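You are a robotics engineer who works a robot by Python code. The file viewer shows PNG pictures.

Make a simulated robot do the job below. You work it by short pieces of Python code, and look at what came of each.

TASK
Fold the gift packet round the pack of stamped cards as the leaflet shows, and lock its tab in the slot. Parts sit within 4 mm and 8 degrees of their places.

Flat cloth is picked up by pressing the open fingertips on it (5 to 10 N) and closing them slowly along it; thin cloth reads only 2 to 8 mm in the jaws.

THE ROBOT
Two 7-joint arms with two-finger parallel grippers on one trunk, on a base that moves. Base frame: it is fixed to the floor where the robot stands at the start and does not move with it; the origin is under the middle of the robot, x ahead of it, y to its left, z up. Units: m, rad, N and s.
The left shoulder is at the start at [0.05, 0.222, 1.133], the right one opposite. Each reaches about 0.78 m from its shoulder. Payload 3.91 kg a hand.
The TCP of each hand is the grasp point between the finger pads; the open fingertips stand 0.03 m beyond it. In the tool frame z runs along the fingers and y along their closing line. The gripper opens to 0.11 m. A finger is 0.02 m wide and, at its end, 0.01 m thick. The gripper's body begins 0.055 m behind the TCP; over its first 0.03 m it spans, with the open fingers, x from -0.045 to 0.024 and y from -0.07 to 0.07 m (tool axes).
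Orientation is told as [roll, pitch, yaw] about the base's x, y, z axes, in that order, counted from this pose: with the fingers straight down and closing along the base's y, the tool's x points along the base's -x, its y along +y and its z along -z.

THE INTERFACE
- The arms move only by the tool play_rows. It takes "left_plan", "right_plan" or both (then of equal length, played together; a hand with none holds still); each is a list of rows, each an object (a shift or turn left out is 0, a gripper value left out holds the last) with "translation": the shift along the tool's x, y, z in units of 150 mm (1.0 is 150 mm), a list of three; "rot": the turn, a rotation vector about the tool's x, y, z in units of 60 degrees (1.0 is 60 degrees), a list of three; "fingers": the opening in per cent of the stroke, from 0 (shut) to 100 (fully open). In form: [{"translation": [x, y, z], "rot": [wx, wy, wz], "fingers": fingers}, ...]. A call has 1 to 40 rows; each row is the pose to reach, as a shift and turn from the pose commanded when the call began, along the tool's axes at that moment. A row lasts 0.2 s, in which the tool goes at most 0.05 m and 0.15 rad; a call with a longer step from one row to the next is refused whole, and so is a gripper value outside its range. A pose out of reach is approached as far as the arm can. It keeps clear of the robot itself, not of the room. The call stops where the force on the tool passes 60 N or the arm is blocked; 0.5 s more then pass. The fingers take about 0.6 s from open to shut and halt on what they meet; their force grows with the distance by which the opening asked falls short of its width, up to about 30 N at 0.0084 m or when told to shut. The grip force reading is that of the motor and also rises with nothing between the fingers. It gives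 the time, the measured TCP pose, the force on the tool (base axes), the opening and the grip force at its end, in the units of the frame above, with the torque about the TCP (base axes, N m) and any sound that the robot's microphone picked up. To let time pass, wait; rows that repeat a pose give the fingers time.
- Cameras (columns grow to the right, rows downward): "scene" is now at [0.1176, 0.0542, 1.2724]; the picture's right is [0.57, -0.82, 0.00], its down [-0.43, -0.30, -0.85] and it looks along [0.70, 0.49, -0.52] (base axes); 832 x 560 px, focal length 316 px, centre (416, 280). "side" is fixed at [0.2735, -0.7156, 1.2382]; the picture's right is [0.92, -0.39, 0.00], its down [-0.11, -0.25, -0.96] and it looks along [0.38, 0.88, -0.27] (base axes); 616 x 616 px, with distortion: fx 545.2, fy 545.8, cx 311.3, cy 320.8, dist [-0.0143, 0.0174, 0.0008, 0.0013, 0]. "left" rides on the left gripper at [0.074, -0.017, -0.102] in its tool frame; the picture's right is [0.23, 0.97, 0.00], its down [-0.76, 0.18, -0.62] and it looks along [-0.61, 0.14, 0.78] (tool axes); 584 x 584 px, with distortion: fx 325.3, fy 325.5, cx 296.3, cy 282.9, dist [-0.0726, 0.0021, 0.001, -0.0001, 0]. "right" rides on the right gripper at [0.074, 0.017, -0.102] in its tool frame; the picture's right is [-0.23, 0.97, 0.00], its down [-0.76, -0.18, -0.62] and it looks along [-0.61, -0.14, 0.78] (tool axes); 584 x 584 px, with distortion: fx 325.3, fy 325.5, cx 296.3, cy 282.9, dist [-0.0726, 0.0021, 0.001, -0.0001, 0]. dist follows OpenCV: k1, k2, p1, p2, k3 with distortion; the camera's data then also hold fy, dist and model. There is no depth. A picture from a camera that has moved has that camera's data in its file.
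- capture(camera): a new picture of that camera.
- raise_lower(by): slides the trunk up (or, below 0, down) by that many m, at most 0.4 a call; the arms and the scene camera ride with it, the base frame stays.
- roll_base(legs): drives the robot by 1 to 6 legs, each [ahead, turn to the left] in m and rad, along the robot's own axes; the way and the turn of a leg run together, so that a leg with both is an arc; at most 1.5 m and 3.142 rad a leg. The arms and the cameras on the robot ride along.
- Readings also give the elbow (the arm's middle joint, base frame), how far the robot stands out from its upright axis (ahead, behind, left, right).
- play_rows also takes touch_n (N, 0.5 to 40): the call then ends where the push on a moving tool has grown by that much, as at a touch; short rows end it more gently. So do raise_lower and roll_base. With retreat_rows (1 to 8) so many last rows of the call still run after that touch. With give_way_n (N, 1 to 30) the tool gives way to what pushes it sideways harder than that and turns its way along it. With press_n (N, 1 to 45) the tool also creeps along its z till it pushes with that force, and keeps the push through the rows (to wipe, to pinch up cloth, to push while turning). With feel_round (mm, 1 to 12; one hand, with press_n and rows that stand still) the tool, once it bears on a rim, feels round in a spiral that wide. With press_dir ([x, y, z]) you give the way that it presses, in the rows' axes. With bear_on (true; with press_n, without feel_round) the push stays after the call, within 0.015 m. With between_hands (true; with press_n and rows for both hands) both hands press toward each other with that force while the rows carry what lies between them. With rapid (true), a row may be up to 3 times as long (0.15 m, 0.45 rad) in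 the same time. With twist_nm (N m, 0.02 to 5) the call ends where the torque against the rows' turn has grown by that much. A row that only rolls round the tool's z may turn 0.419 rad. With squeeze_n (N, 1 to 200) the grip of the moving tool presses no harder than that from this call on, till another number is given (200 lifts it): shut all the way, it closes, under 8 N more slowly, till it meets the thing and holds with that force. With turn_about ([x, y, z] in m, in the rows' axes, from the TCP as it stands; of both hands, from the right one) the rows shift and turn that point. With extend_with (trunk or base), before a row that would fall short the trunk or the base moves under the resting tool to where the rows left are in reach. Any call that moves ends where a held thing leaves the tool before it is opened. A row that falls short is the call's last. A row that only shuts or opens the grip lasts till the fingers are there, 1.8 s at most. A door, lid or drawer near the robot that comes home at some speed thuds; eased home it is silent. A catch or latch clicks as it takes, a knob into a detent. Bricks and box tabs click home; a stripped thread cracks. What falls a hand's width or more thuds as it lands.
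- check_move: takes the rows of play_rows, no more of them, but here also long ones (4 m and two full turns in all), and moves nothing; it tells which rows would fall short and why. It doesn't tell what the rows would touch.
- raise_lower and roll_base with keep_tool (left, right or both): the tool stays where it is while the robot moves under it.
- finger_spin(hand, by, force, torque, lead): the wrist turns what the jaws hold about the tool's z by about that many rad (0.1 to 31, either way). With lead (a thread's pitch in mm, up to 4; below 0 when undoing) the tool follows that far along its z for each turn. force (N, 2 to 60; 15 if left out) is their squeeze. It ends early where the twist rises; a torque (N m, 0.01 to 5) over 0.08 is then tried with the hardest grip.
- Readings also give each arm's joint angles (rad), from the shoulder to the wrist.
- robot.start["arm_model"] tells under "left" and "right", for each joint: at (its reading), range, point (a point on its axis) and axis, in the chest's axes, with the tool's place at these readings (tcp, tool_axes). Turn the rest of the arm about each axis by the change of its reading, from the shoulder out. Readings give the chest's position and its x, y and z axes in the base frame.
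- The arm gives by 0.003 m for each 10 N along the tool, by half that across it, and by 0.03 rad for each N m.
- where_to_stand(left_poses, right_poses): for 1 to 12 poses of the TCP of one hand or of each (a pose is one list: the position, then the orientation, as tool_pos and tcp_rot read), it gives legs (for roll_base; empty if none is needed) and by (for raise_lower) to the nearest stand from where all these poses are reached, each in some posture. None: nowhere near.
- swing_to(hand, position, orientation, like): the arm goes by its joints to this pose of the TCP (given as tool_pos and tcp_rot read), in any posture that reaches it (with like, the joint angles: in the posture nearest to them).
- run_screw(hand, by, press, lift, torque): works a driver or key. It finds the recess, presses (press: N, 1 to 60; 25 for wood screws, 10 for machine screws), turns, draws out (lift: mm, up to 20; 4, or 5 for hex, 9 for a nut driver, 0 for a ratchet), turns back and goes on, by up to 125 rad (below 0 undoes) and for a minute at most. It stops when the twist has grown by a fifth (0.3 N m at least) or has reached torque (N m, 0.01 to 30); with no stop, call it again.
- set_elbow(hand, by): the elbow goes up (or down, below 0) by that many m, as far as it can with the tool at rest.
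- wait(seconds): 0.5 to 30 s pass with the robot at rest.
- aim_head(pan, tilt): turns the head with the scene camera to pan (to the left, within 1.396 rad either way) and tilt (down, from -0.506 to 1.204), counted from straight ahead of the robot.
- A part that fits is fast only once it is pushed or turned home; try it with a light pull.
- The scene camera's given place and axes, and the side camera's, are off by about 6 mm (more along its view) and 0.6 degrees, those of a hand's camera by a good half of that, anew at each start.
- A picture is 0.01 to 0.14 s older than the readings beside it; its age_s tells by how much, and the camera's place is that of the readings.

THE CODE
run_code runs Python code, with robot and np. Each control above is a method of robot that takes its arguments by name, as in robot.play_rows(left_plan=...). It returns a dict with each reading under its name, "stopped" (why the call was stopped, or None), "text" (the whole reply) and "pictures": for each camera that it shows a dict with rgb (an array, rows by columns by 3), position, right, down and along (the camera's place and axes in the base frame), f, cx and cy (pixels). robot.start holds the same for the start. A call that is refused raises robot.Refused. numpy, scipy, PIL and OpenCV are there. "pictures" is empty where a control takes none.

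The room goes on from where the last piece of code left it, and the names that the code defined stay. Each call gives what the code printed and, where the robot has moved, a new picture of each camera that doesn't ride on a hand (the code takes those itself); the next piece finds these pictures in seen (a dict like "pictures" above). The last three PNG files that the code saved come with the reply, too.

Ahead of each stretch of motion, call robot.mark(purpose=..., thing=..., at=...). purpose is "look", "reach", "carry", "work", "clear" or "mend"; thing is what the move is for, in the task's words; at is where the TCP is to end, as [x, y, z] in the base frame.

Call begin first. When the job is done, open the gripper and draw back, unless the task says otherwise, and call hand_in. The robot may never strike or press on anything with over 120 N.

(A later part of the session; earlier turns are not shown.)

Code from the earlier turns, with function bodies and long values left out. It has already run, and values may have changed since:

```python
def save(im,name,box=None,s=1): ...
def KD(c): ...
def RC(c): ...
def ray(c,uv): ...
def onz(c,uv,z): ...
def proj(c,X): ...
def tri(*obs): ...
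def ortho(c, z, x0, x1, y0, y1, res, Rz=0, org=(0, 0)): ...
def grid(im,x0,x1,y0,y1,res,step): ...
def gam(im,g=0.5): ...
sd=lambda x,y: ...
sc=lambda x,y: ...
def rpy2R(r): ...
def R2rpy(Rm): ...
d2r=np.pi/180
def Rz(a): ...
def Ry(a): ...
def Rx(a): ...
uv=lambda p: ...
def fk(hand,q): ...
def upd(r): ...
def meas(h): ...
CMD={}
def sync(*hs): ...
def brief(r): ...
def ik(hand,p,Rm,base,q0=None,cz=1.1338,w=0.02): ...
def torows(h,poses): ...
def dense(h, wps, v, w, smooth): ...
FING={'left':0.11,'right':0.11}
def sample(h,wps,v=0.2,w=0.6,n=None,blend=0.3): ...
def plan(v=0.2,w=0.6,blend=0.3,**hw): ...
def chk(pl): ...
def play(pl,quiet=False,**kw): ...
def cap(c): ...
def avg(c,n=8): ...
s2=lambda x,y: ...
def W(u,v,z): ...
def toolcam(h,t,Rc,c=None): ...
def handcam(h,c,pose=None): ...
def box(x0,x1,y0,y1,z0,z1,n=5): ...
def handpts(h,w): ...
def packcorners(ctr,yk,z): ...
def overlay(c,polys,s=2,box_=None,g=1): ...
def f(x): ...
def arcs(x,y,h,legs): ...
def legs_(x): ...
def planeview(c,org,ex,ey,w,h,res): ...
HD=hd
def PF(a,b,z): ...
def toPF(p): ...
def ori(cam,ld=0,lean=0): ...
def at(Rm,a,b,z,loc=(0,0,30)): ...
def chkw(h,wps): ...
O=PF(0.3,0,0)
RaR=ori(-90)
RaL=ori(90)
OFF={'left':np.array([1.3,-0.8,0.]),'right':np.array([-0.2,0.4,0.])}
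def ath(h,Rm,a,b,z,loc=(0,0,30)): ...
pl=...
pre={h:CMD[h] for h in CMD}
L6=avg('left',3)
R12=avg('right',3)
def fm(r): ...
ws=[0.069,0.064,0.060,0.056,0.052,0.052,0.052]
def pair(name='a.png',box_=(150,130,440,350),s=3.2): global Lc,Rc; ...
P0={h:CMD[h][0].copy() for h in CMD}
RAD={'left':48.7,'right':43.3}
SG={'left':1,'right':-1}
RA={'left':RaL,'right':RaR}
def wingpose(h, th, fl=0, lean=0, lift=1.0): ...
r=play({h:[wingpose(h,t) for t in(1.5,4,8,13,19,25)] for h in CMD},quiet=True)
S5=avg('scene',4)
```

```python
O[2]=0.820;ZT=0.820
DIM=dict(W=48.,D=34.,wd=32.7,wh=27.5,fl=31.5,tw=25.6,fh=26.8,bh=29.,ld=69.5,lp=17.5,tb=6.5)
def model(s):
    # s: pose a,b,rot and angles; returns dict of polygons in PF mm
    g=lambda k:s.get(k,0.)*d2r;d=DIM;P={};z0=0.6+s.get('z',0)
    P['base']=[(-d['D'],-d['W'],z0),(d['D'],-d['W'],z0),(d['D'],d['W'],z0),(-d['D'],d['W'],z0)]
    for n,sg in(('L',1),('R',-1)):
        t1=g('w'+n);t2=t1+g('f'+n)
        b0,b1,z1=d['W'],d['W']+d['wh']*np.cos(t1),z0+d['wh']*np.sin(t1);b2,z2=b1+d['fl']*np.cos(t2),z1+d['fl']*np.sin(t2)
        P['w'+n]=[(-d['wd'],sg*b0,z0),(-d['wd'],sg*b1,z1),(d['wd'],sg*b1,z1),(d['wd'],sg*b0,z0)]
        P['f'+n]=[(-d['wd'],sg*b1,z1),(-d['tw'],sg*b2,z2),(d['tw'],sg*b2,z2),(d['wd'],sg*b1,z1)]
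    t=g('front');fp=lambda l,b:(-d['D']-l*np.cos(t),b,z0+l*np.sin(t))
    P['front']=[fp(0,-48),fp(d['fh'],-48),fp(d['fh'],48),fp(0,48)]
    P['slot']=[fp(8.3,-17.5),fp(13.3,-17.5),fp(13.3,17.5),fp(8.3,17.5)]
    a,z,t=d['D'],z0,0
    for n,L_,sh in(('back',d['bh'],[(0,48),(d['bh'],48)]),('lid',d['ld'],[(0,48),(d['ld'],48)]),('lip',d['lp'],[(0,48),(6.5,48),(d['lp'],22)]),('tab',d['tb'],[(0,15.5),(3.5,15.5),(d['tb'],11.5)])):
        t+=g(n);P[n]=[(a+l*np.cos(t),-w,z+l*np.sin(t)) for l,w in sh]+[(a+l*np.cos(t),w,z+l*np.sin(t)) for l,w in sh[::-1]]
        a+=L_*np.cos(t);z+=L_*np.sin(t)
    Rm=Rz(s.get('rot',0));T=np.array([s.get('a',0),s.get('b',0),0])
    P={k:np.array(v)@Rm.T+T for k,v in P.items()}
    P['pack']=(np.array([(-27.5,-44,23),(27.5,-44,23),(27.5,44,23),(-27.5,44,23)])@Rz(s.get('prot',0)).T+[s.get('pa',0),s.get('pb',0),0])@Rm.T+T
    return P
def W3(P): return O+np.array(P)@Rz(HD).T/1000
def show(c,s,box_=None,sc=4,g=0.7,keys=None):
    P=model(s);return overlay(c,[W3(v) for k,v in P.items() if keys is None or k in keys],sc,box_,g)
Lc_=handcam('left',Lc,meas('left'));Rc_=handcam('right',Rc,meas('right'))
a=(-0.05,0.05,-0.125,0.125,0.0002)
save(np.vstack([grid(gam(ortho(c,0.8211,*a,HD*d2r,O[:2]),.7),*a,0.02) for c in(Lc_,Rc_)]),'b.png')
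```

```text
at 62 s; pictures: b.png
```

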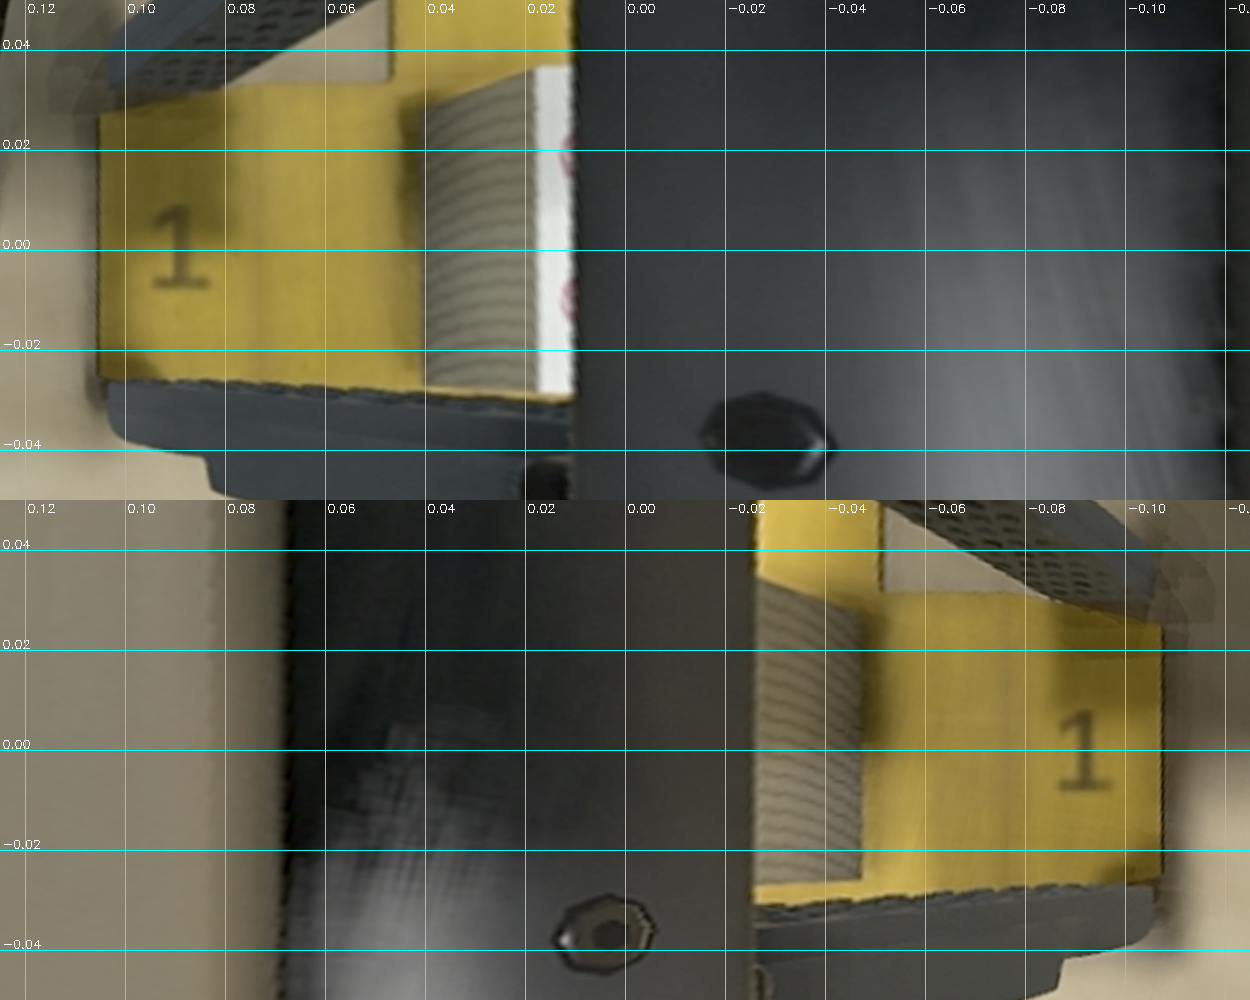

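```python
print({h:toPF(P0[h]).round(1) for h in P0})
OFF={'left':np.array([0.8,0,0.3]),'right':np.array([-0.3,0,0.5])}
tipb={'left':105.3,'right':-108.3}
robot.mark(purpose='mend',thing='side flaps of the gift packet',at=[float(x) for x in ath('right',RaR,0,-121,0)])
pl=plan(**{h:[(ath(h,RA[h],0,tipb[h]+SG[h]*13,11),RA[h],0.0),(ath(h,RA[h],0,tipb[h]+SG[h]*13,2.0),RA[h],None,0.03)] for h in CMD},v=0.08,blend=0.2)
r=play(pl,quiet=True,squeeze_n=15);fm(r)
pre={h:CMD[h] for h in CMD}
r=play({h:[(CMD[h][0],CMD[h][1],FING[h])]*6 for h in CMD},quiet=True,press_n=1.5);fm(r)
for h in CMD: CMD[h]=(np.array([pre[h][0][0],pre[h][0][1],meas(h)[0][2]]),pre[h][1])
pair()
a=(-0.05,0.05,-0.135,0.135,0.0002)
save(np.vstack([grid(gam(ortho(handcam(h,c),0.8211,*a,HD*d2r,O[:2]),.7),*a,0.02) for h,c in(('left',Lc),('right',Rc))]),'b.png')
print({h:toPF(CMD[h][0]).round(1) for h in P0})
```

```text
{'left': array([  1.3, 102.7,  30.2]), 'right': array([  -0.2, -103.1,   30.6])}
left tip [  2.3 119.   -0.3] F [0.41 0.1  0.4 ] M [-0.005 -0.009 -0.02 ] w 0.016 g 0.0 q7 2.923
right tip [   1.2 -121.4    5.4] F [-0.62  0.14  0.7 ] M [-0.005 -0.009 -0.04 ] w 0.0178 g 0.0 q7 2.925
t 63.2 []
left tip [  2.1 118.7  -0.4] F [-0.47  0.15  1.8 ] M [-0.005  0.05  -0.01 ] w 0.0 g 6.8 q7 2.923
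right tip [   1.5 -122.5    1.1] F [-0.08  0.06  0.13] M [ 0.009 -0.005  0.03 ] w 0.0 g 0.0 q7 2.927
t 64.7 []
{'left': array([  0.8, 118.3,  29.6]), 'right': array([  -0.3, -121.3,   31.1])}
at 65 s; pictures: scene, side, a.png, b.png
```

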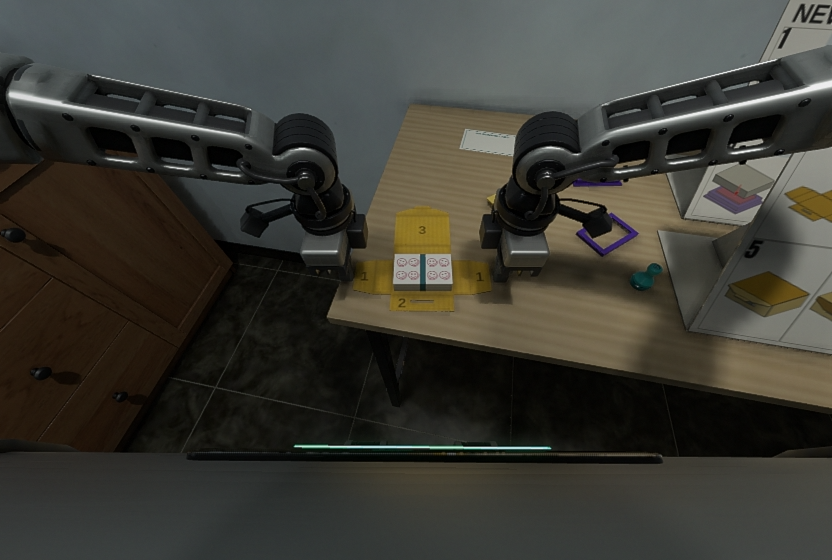

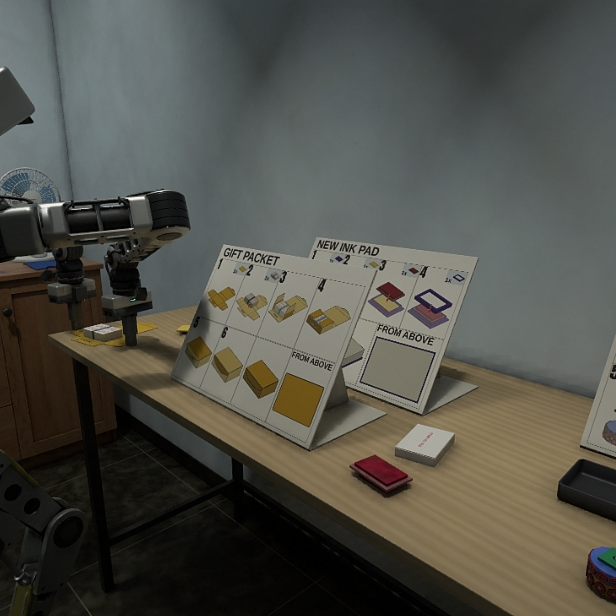

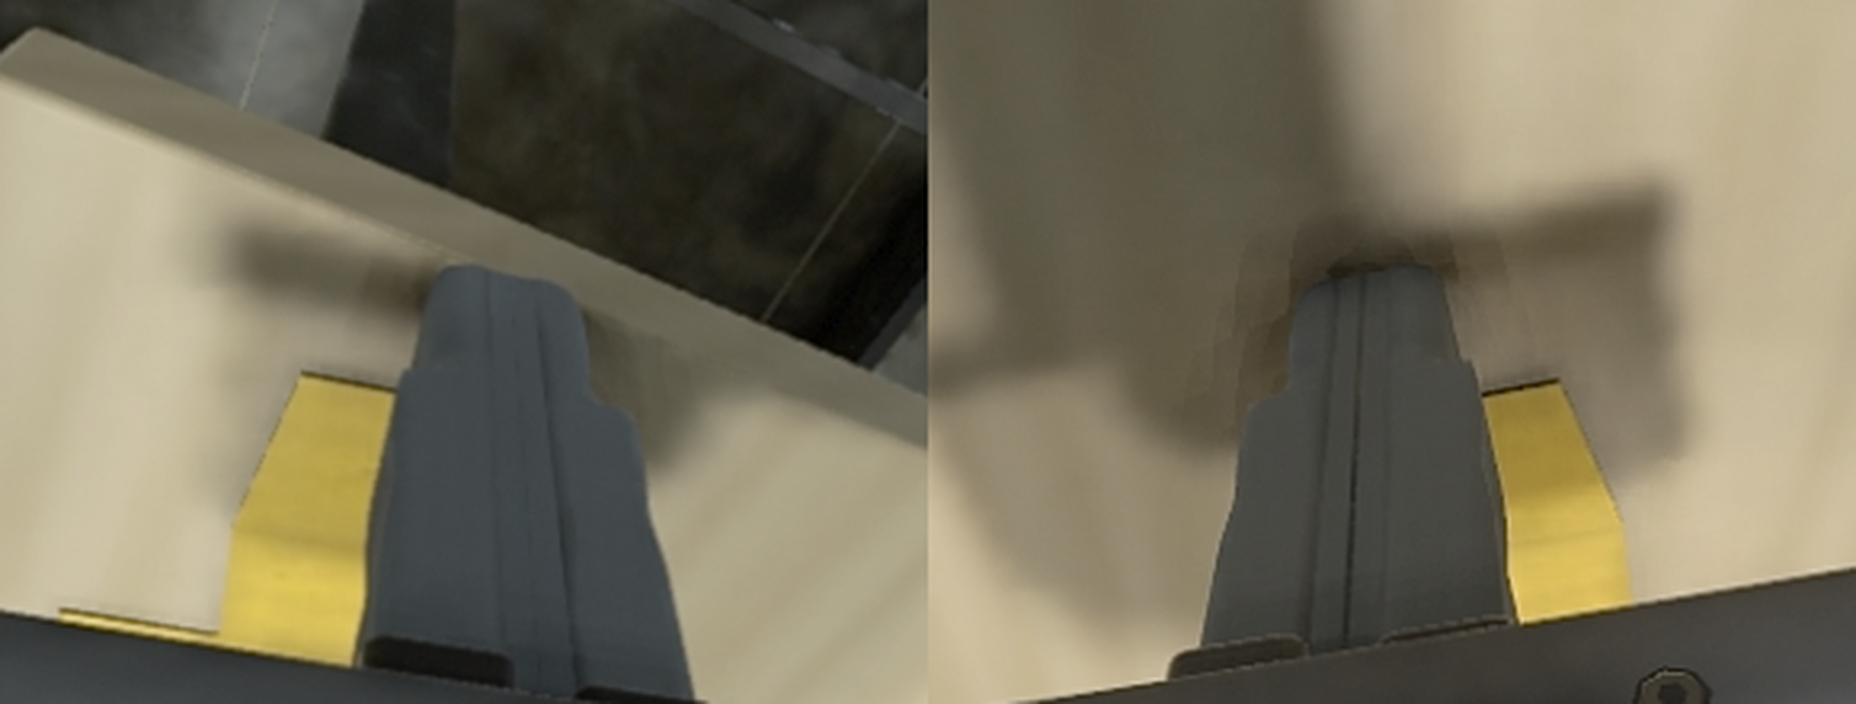

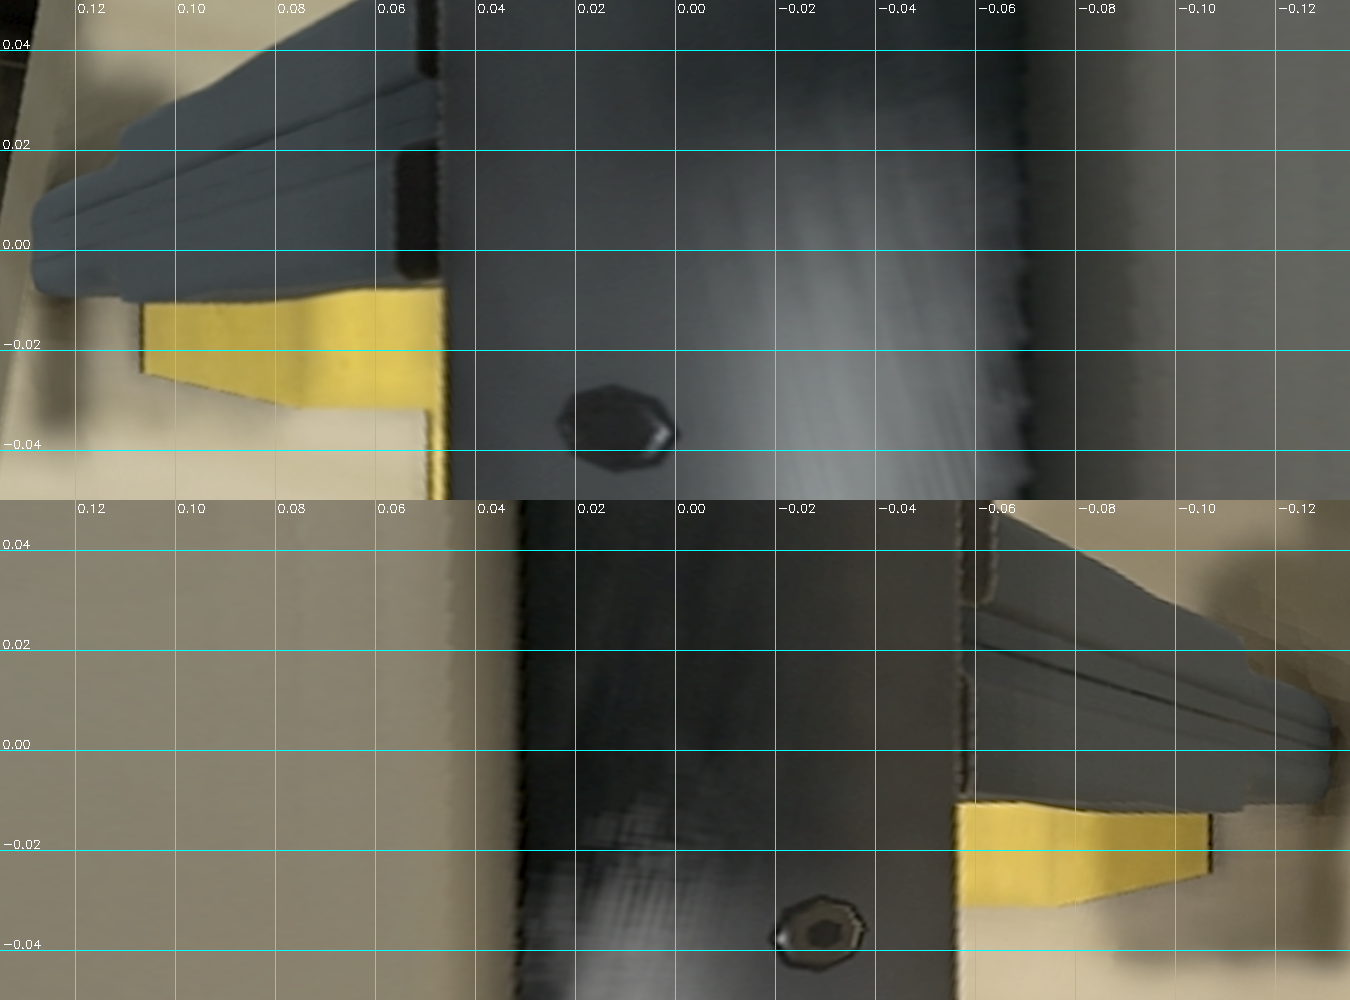

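```python
def mv(h,d,Rm=None,w=None): return (CMD[h][0]+Rz(HD)@np.array(d,float)/1000,CMD[h][1] if Rm is None else Rm,FING[h] if w is None else w)
def press(hs,n,F,**kw):
    pre={h:CMD[h] for h in hs}
    r=play({h:[(CMD[h][0],CMD[h][1],FING[h])]*n for h in hs},quiet=True,press_n=F,**kw)
    for h in hs:
        z=pre[h][1][:,2];CMD[h]=(pre[h][0]+z*np.dot(meas(h)[0]-pre[h][0],z),pre[h][1])
    fm(r);return r
r=play({'right':[mv('right',(0,1.5,-0.4)),mv('right',(0,2.7,-0.8))]},quiet=True)
r=press(['right'],5,1.5)
def tipedge(h,c):
    # b of the wing tip's top edge, seen beside the shut fingers, in the hand's commanded frame
    a=(-0.022,-0.014,-0.135,0.135,0.0001);im=ortho(handcam(h,c),0.8211,*a,HD*d2r,O[:2]).astype(float).mean(0)
    y=(im[:,0]+im[:,1])/2-im[:,2];b=135-np.arange(len(y))*0.1
    m=(b*SG[h]>98)&(b*SG[h]<112);yy=y[m];bb=b[m];t=(yy.max()+yy.min())/2
    return (bb[yy>t]*SG[h]).max()*SG[h]
pair()
for h,c in(('left',Lc),('right',Rc)): print(h,tipedge(h,c),toPF(CMD[h][0]))
```

```text
left tip [  2.  118.8  -0.4] F [-0.04  0.13 -0.08] M [-0.01  -0.017  0.04 ] w 0.0 g 7.3 q7 2.923
right tip [  -0.4 -118.8   -0.4] F [ 0.1  -0.11  1.8 ] M [-0.029 -0.029  0.04 ] w 0.0 g 0.1 q7 2.932
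t 66.4 []
left 106.1 [  0.8 118.3  29.6]
right -106.30000000000001 [  -0.3 -118.6   29.6]
at 66 s; pictures: scene, side, a.png
```

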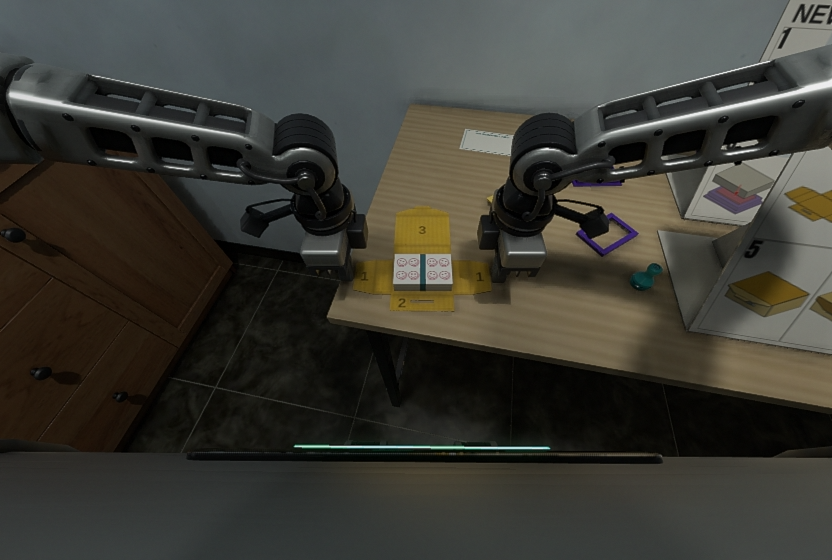

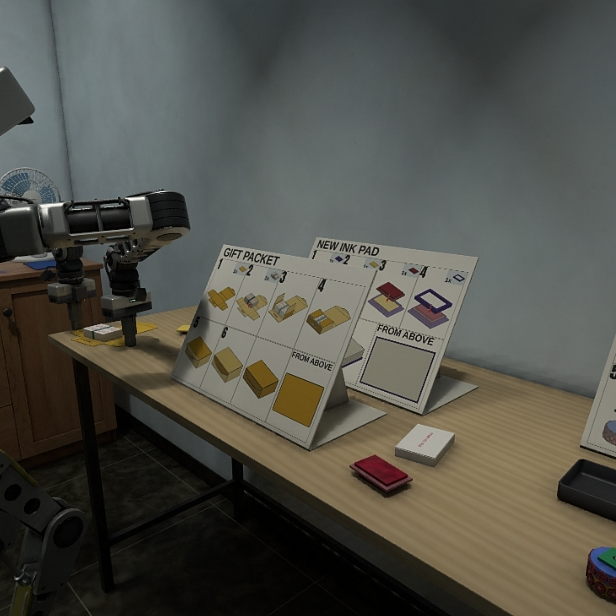

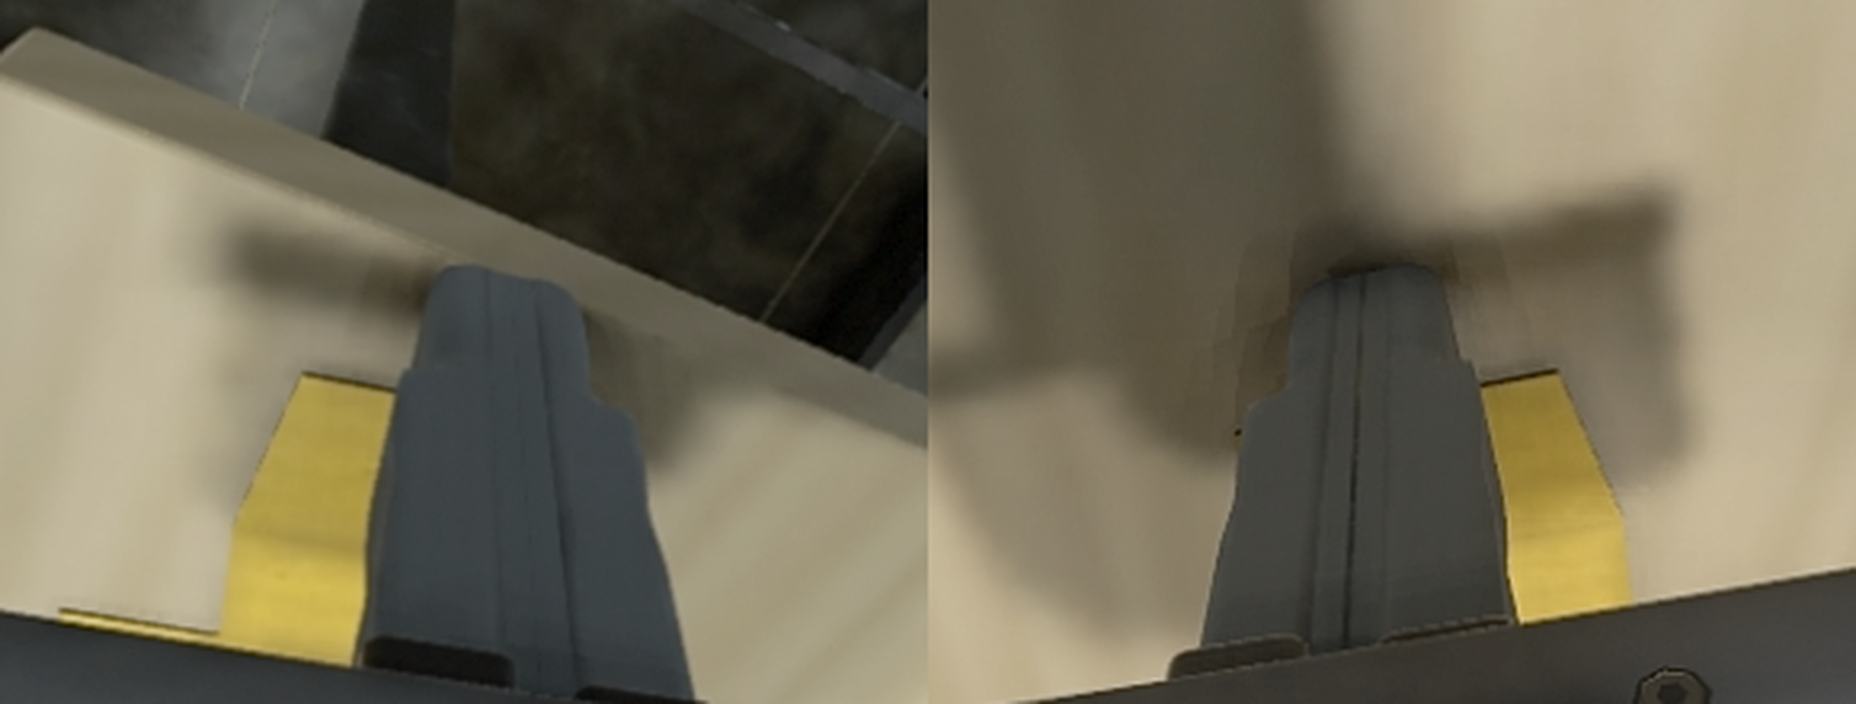

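```python
robot.mark(purpose='work',thing='side flaps of the gift packet',at=[float(x) for x in mv('right',(0,3.4,0))[0]])
dz={'left':-0.35,'right':0.0}
r=play({h:[mv(h,(0,-SG[h]*d,dz[h])) for d in(1.0,2.2,3.4,3.4,3.4,3.4,3.4)] for h in CMD},quiet=True);fm(r)
pair()
for h,c in(('left',Lc),('right',Rc)): print(h,tipedge(h,c),toPF(CMD[h][0]))
```

```text
left tip [  2.4 115.1   0.5] F [-1.12  2.33  2.63] M [ 0.074  0.026 -0.01 ] w 0.0 g 6.7 q7 2.927
right tip [  -0.1 -117.7   -0.2] F [-0.61 -3.87  3.52] M [-0.093  0.021 -0.02 ] w 0.0 g 0.0 q7 2.937
t 67.9 []
left 105.0 [  0.8  114.9   29.25]
right -105.0 [  -0.3 -115.2   29.6]
at 68 s; pictures: scene, side, a.png
```

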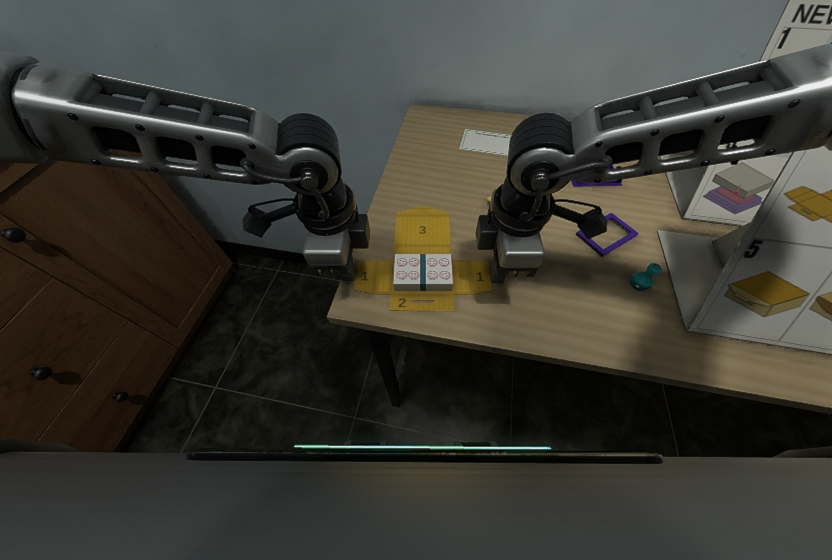

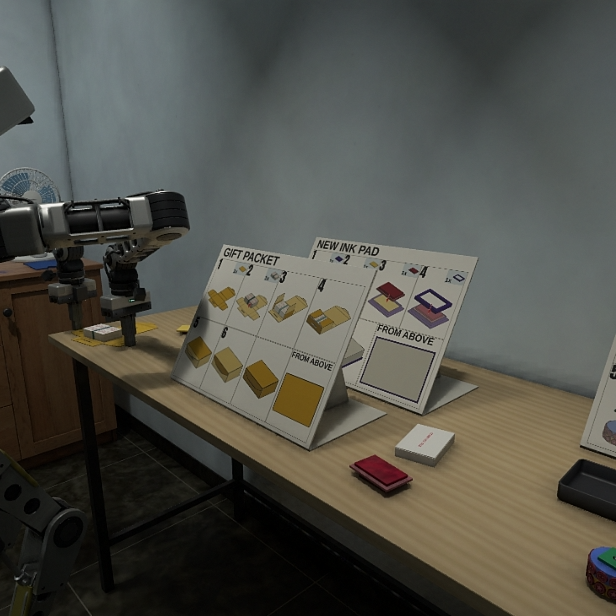

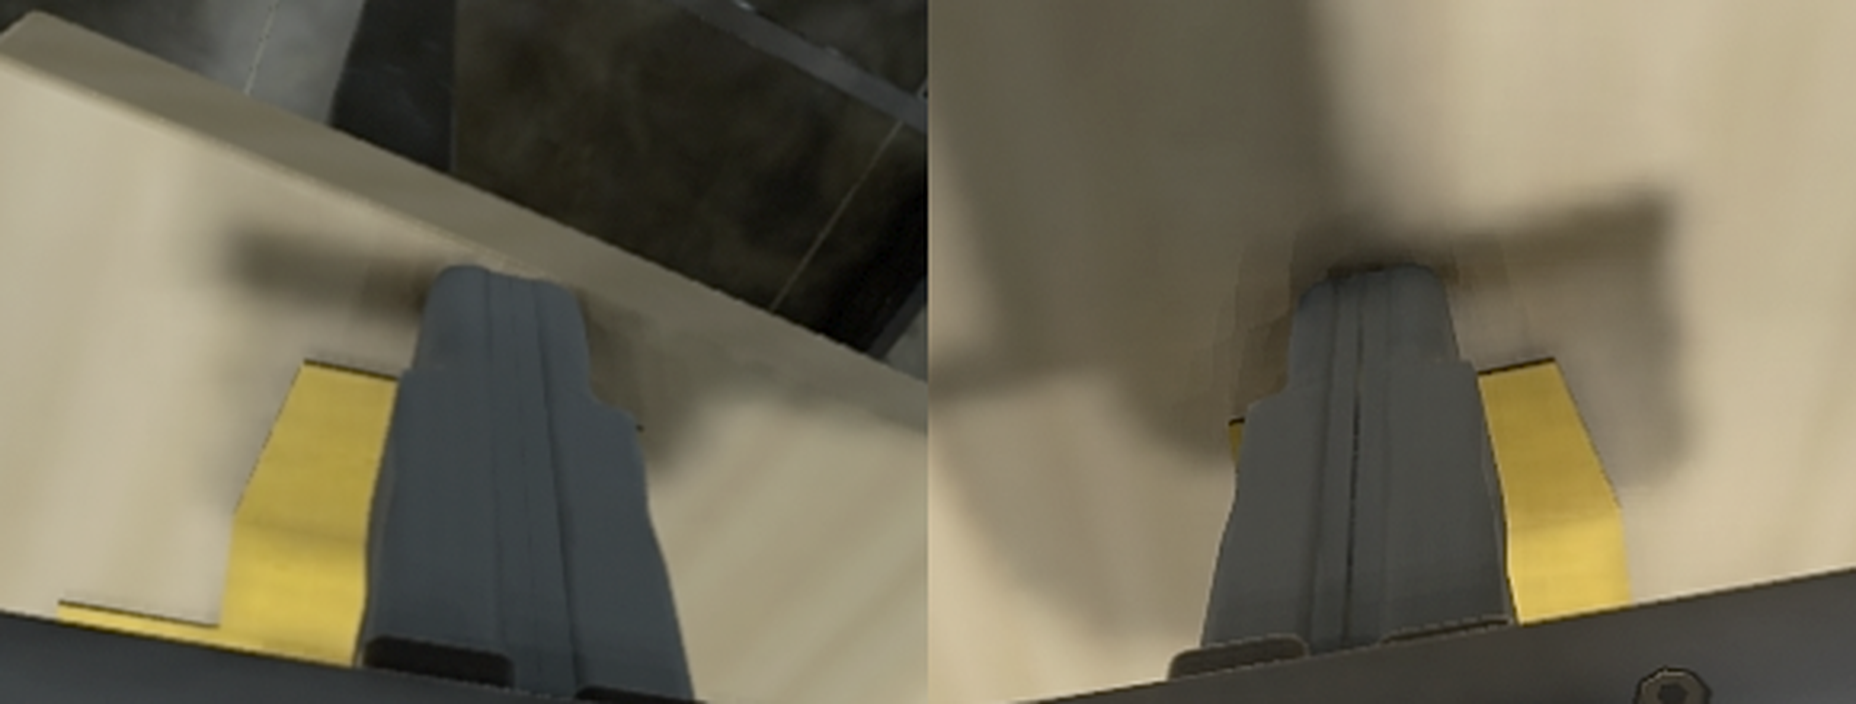

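```python
P1={h:CMD[h][0].copy() for h in CMD}
def rel(h,din,dz,lean=0):
    piv=P1[h]+RA[h]@np.array([-0.0098,0,0.03])+Rz(HD)@np.array([0,-SG[h]*din,dz])/1000
    Rm=ori(90*SG[h],90*SG[h],lean);return piv-Rm@np.array([-0.0098,0,0.03]),Rm,FING[h]
path=[(0.4,0.5),(0.6,1.0),(0.7,2.0),(0.8,3.5),(1.0,5.5),(1.3,7.5),(1.6,9),(1.6,9),(1.6,9),(1.6,9)]
r=play({h:[rel(h,*x) for x in path] for h in CMD},quiet=True);fm(r)
pair()
S5=avg('scene',4);save(gam(S5['rgb'],.6),'b.png',(320,190,530,330),6)
```

```text
left tip [  2.5 114.6   8.9] F [-0.51  4.15  0.7 ] M [ 0.106 -0.017  0.   ] w 0.0 g 6.3 q7 2.927
right tip [  -0.  -115.3    7. ] F [ 0.25 -3.79  0.56] M [-0.137 -0.034 -0.04 ] w 0.0 g 0.2 q7 2.939
t 70.0 []
at 70 s; pictures: scene, side, a.png, b.png
```

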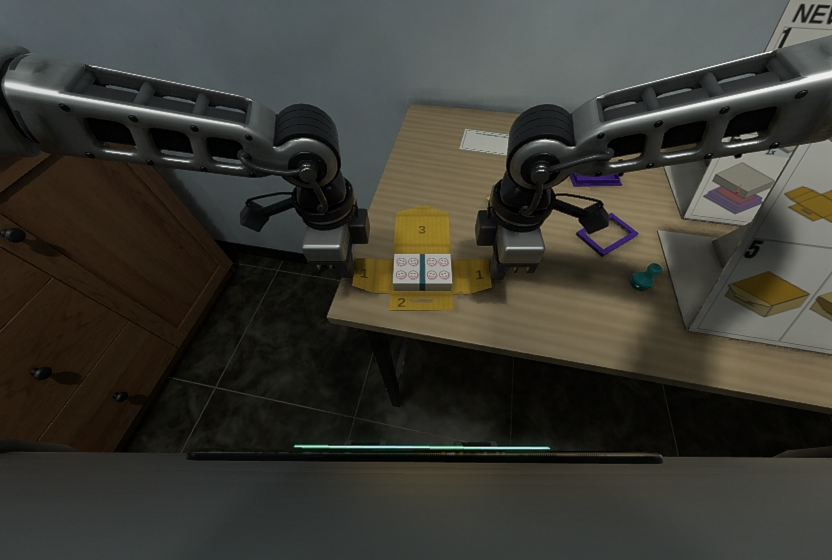

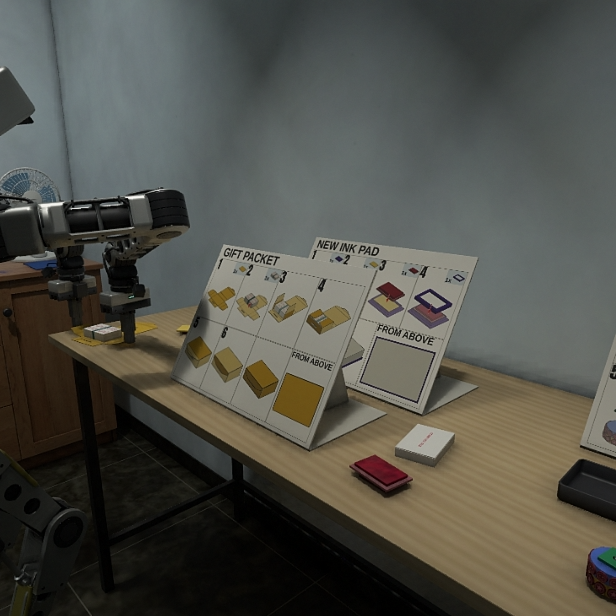

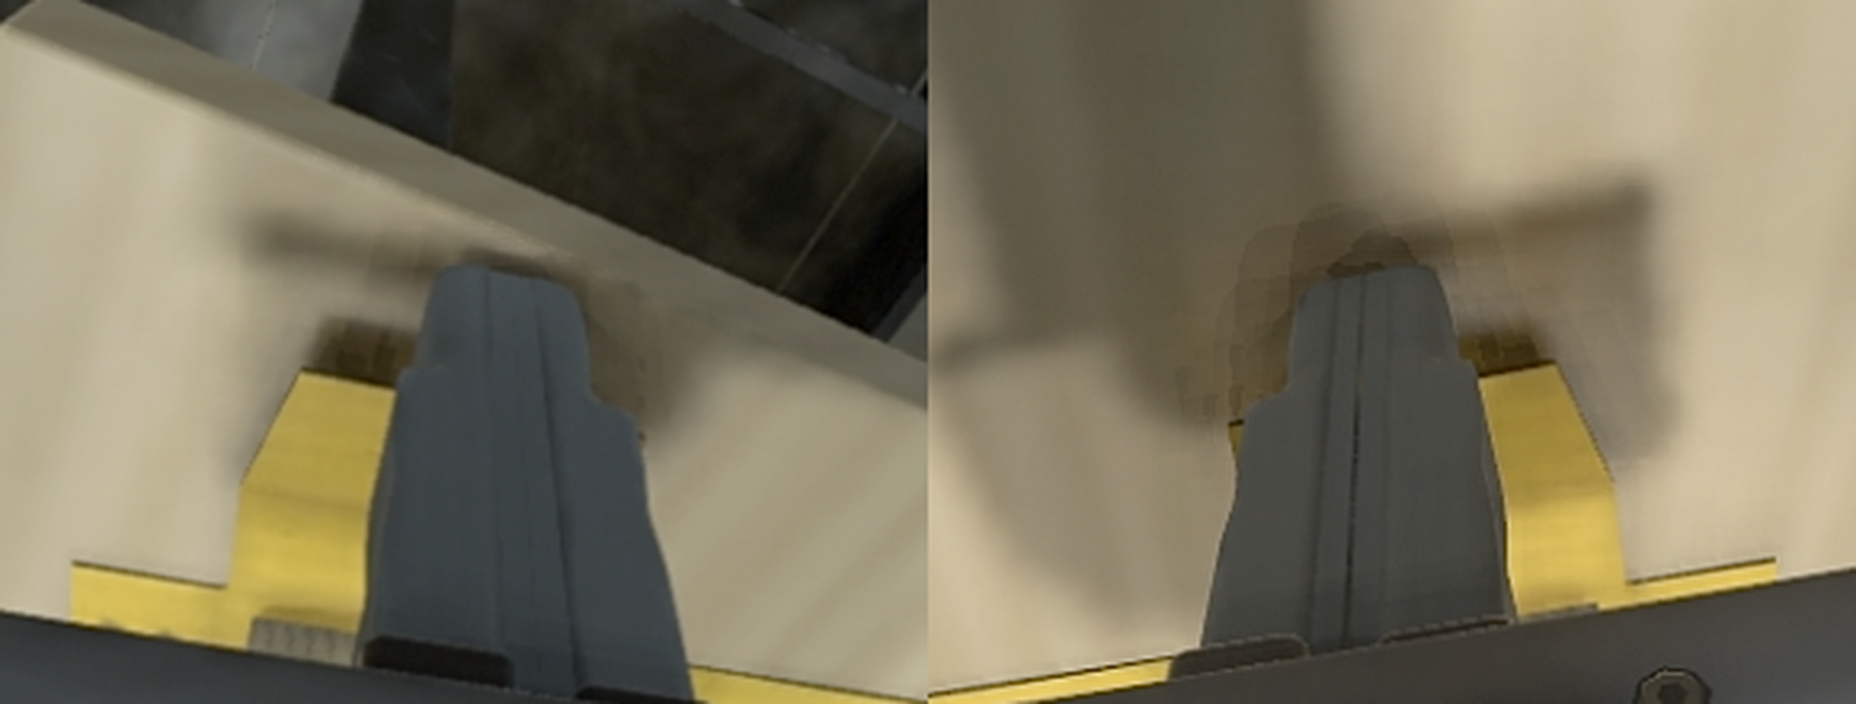

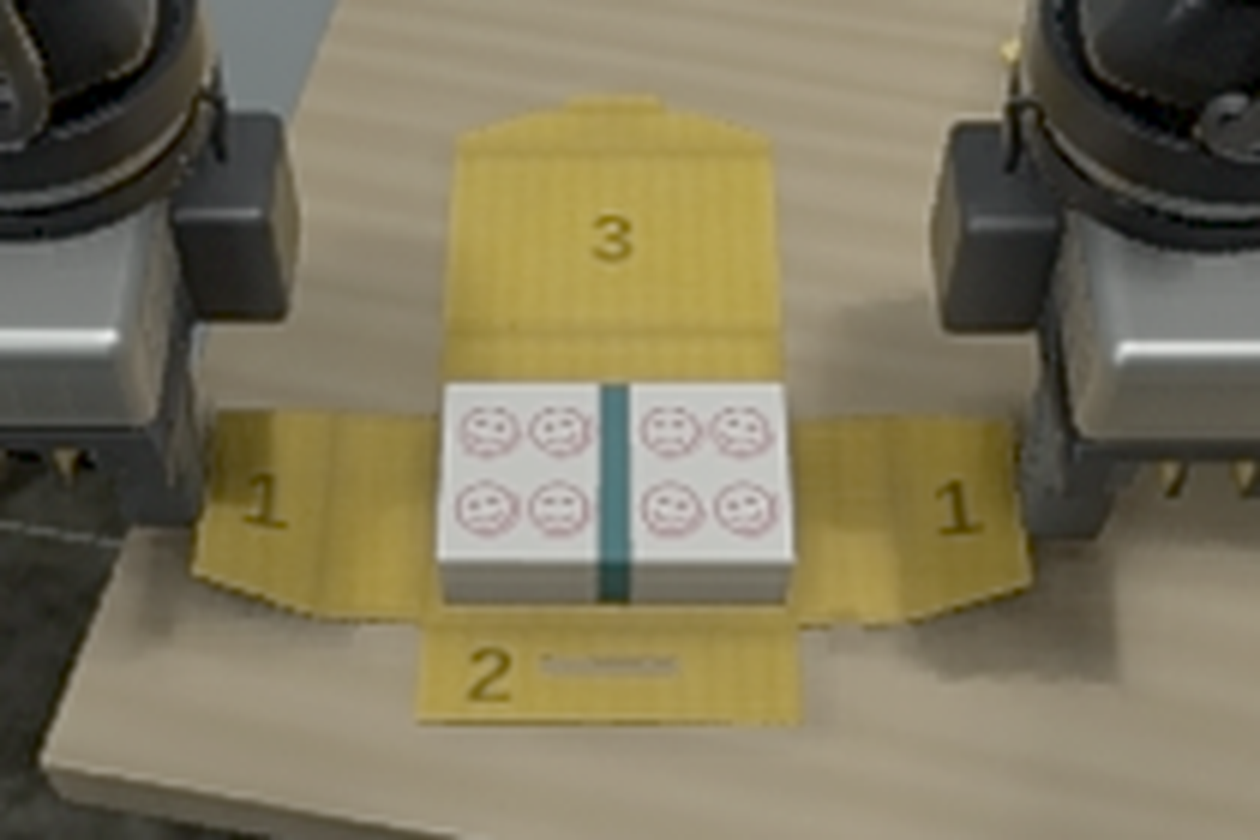

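```python
def xz(h,x,z,lean=0): return rel(h,58.0-x,z+0.8,lean)
path=[(R_*np.cos(e*d2r),R_*np.sin(e*d2r)-0.6) for e,R_ in((12,57.0),(17,57.0),(23,57),(30,57),(37,56.8),(43,56.6),(47,56.5))]
path+=[path[-1]]*3
r=play({h:[xz(h,*x) for x in path] for h in CMD},quiet=True);fm(r)
pair()
S5=avg('scene',4);save(gam(S5['rgb'],.6),'b.png',(320,190,530,330),6)
```

```text
left tip [ 0.5 95.8 40.6] F [0.1  0.45 0.41] M [-0.01   0.041 -0.02 ] w 0.0 g 6.4 q7 2.955
right tip [  0.2 -96.4  40.4] F [ 0.01 -1.14  0.7 ] M [-0.007  0.027 -0.01 ] w 0.0 g 0.1 q7 2.96
t 72.1 []
at 72 s; pictures: scene, side, a.png, b.png
```

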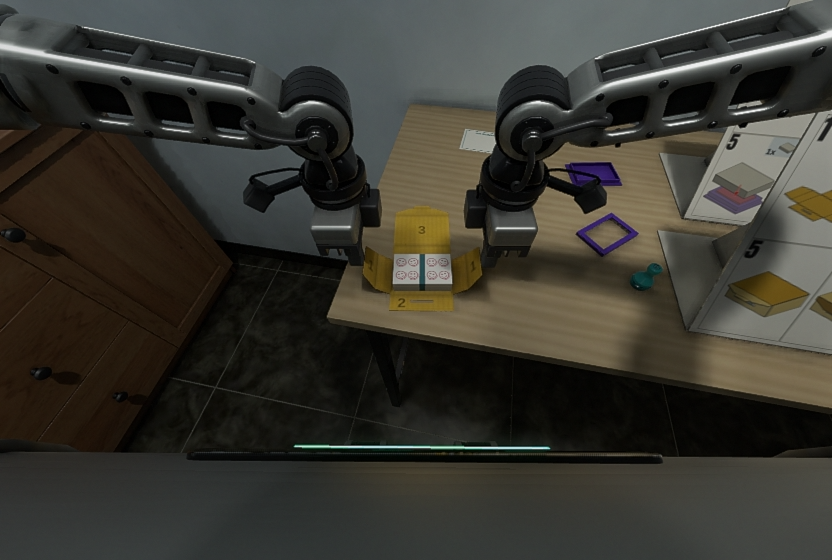

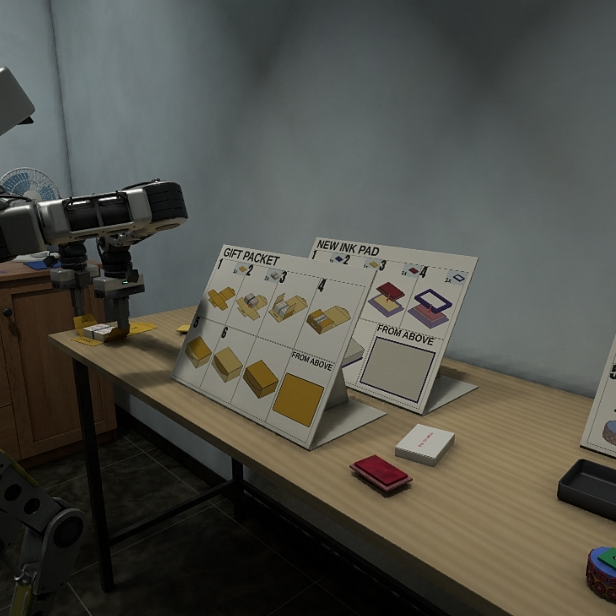

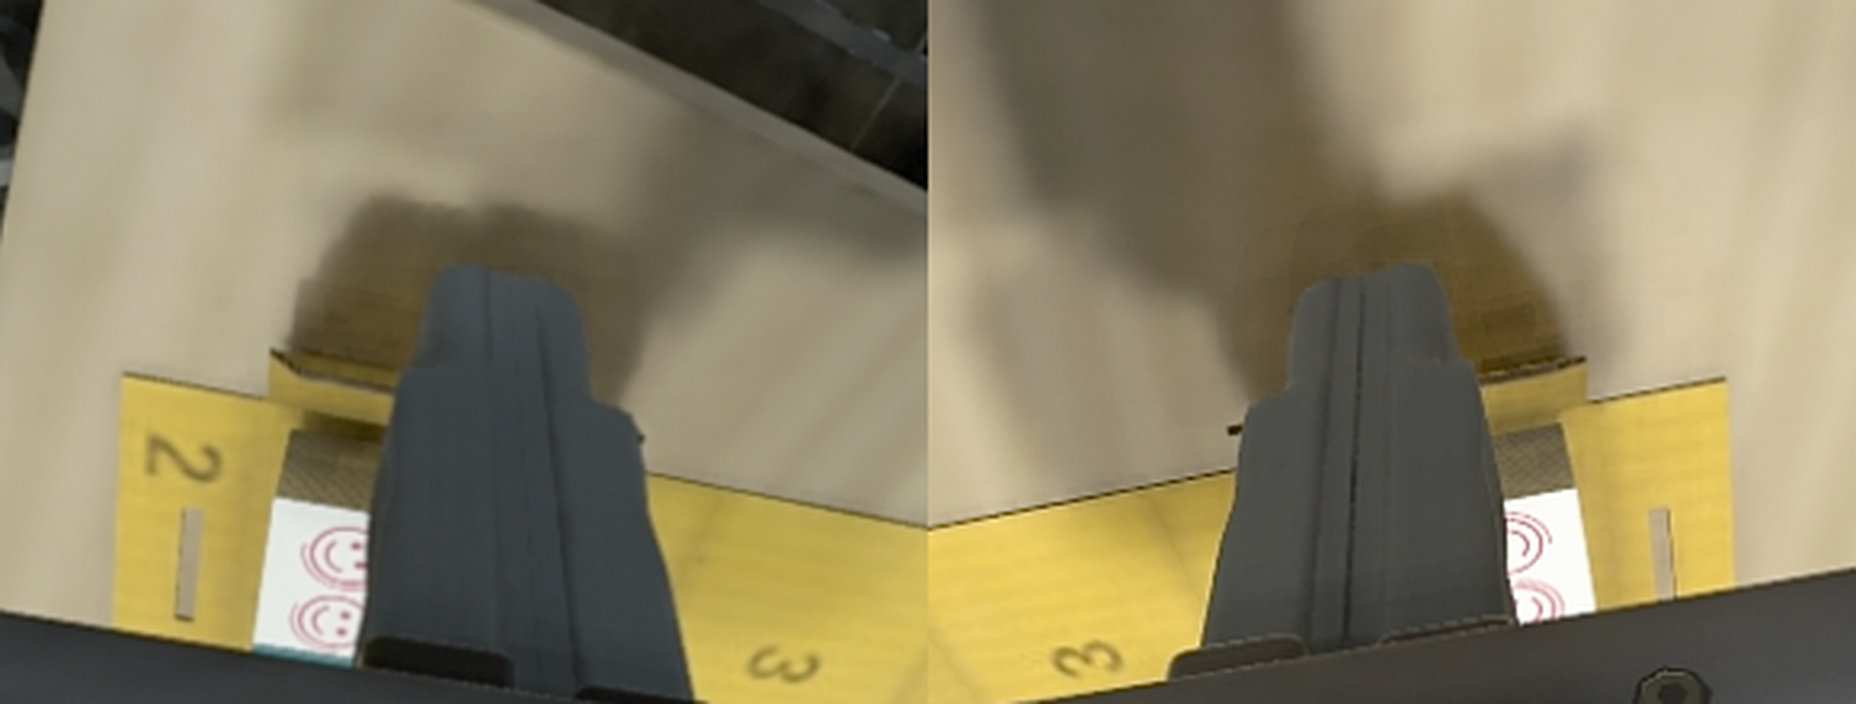

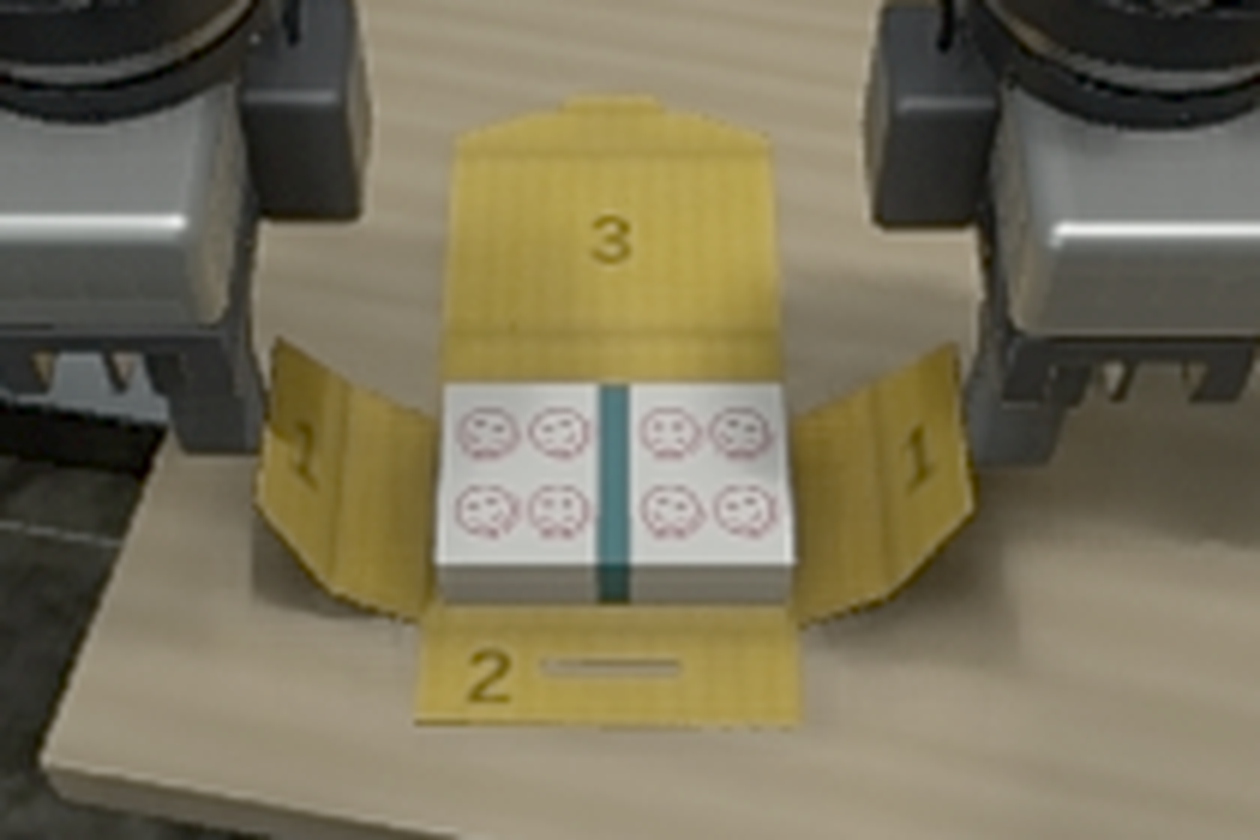

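```python
def matpt(th,f,s_=16.3):
    t2=(th+f)*d2r;return (27.5*np.cos(th*d2r)+s_*np.cos(t2)+0.6*np.sin(t2),0.6+27.5*np.sin(th*d2r)+s_*np.sin(t2)-0.6*np.cos(t2))
path=[(35,41.5,0),(29,41.5,0),(22,41,0),(14.4,40.7,0),(*matpt(71,30),1),(*matpt(82,30),3),(*matpt(92,32),6),(*matpt(97,40),9),(*matpt(97.5,52),11),(*matpt(97.5,62),12),(*matpt(97,69),12)]
path+=[path[-1]]*3
print(np.array(path).round(1))
pl={h:[xz(h,*x) for x in path] for h in CMD};r=chk(pl)
if 'every row' in r['text']:
    r=play(pl,quiet=True);fm(r)
    pair()
    S5=avg('scene',4);save(gam(S5['rgb'],.6),'b.png',(320,190,530,330),6)
```

```text
[[ 35.   41.5   0. ]
 [ 29.   41.5   0. ]
 [ 22.   41.    0. ]
 [ 14.4  40.7   0. ]
 [  6.4  42.7   1. ]
 [ -1.7  43.2   3. ]
 [ -9.6  41.9   6. ]
 [-14.9  39.5   9. ]
 [-17.3  36.7  11. ]
 [-18.6  34.1  12. ]
 [-19.   32.4  12. ]
 [-19.   32.4  12. ]
 [-19.   32.4  12. ]
 [-19.   32.4  12. ]]
n 14 every row is in reach
left tip [ 2.1 37.3 31.7] F [ 0.04 -0.24  1.02] M [-0.021  0.024  0.02 ] w 0.0 g 6.9 q7 2.964
right tip [  0.4 -38.5  30.7] F [0.11 0.22 1.04] M [0.024 0.021 0.03 ] w 0.0 g 0.1 q7 2.969
t 75.0 []
at 75 s; pictures: scene, side, a.png, b.png
```

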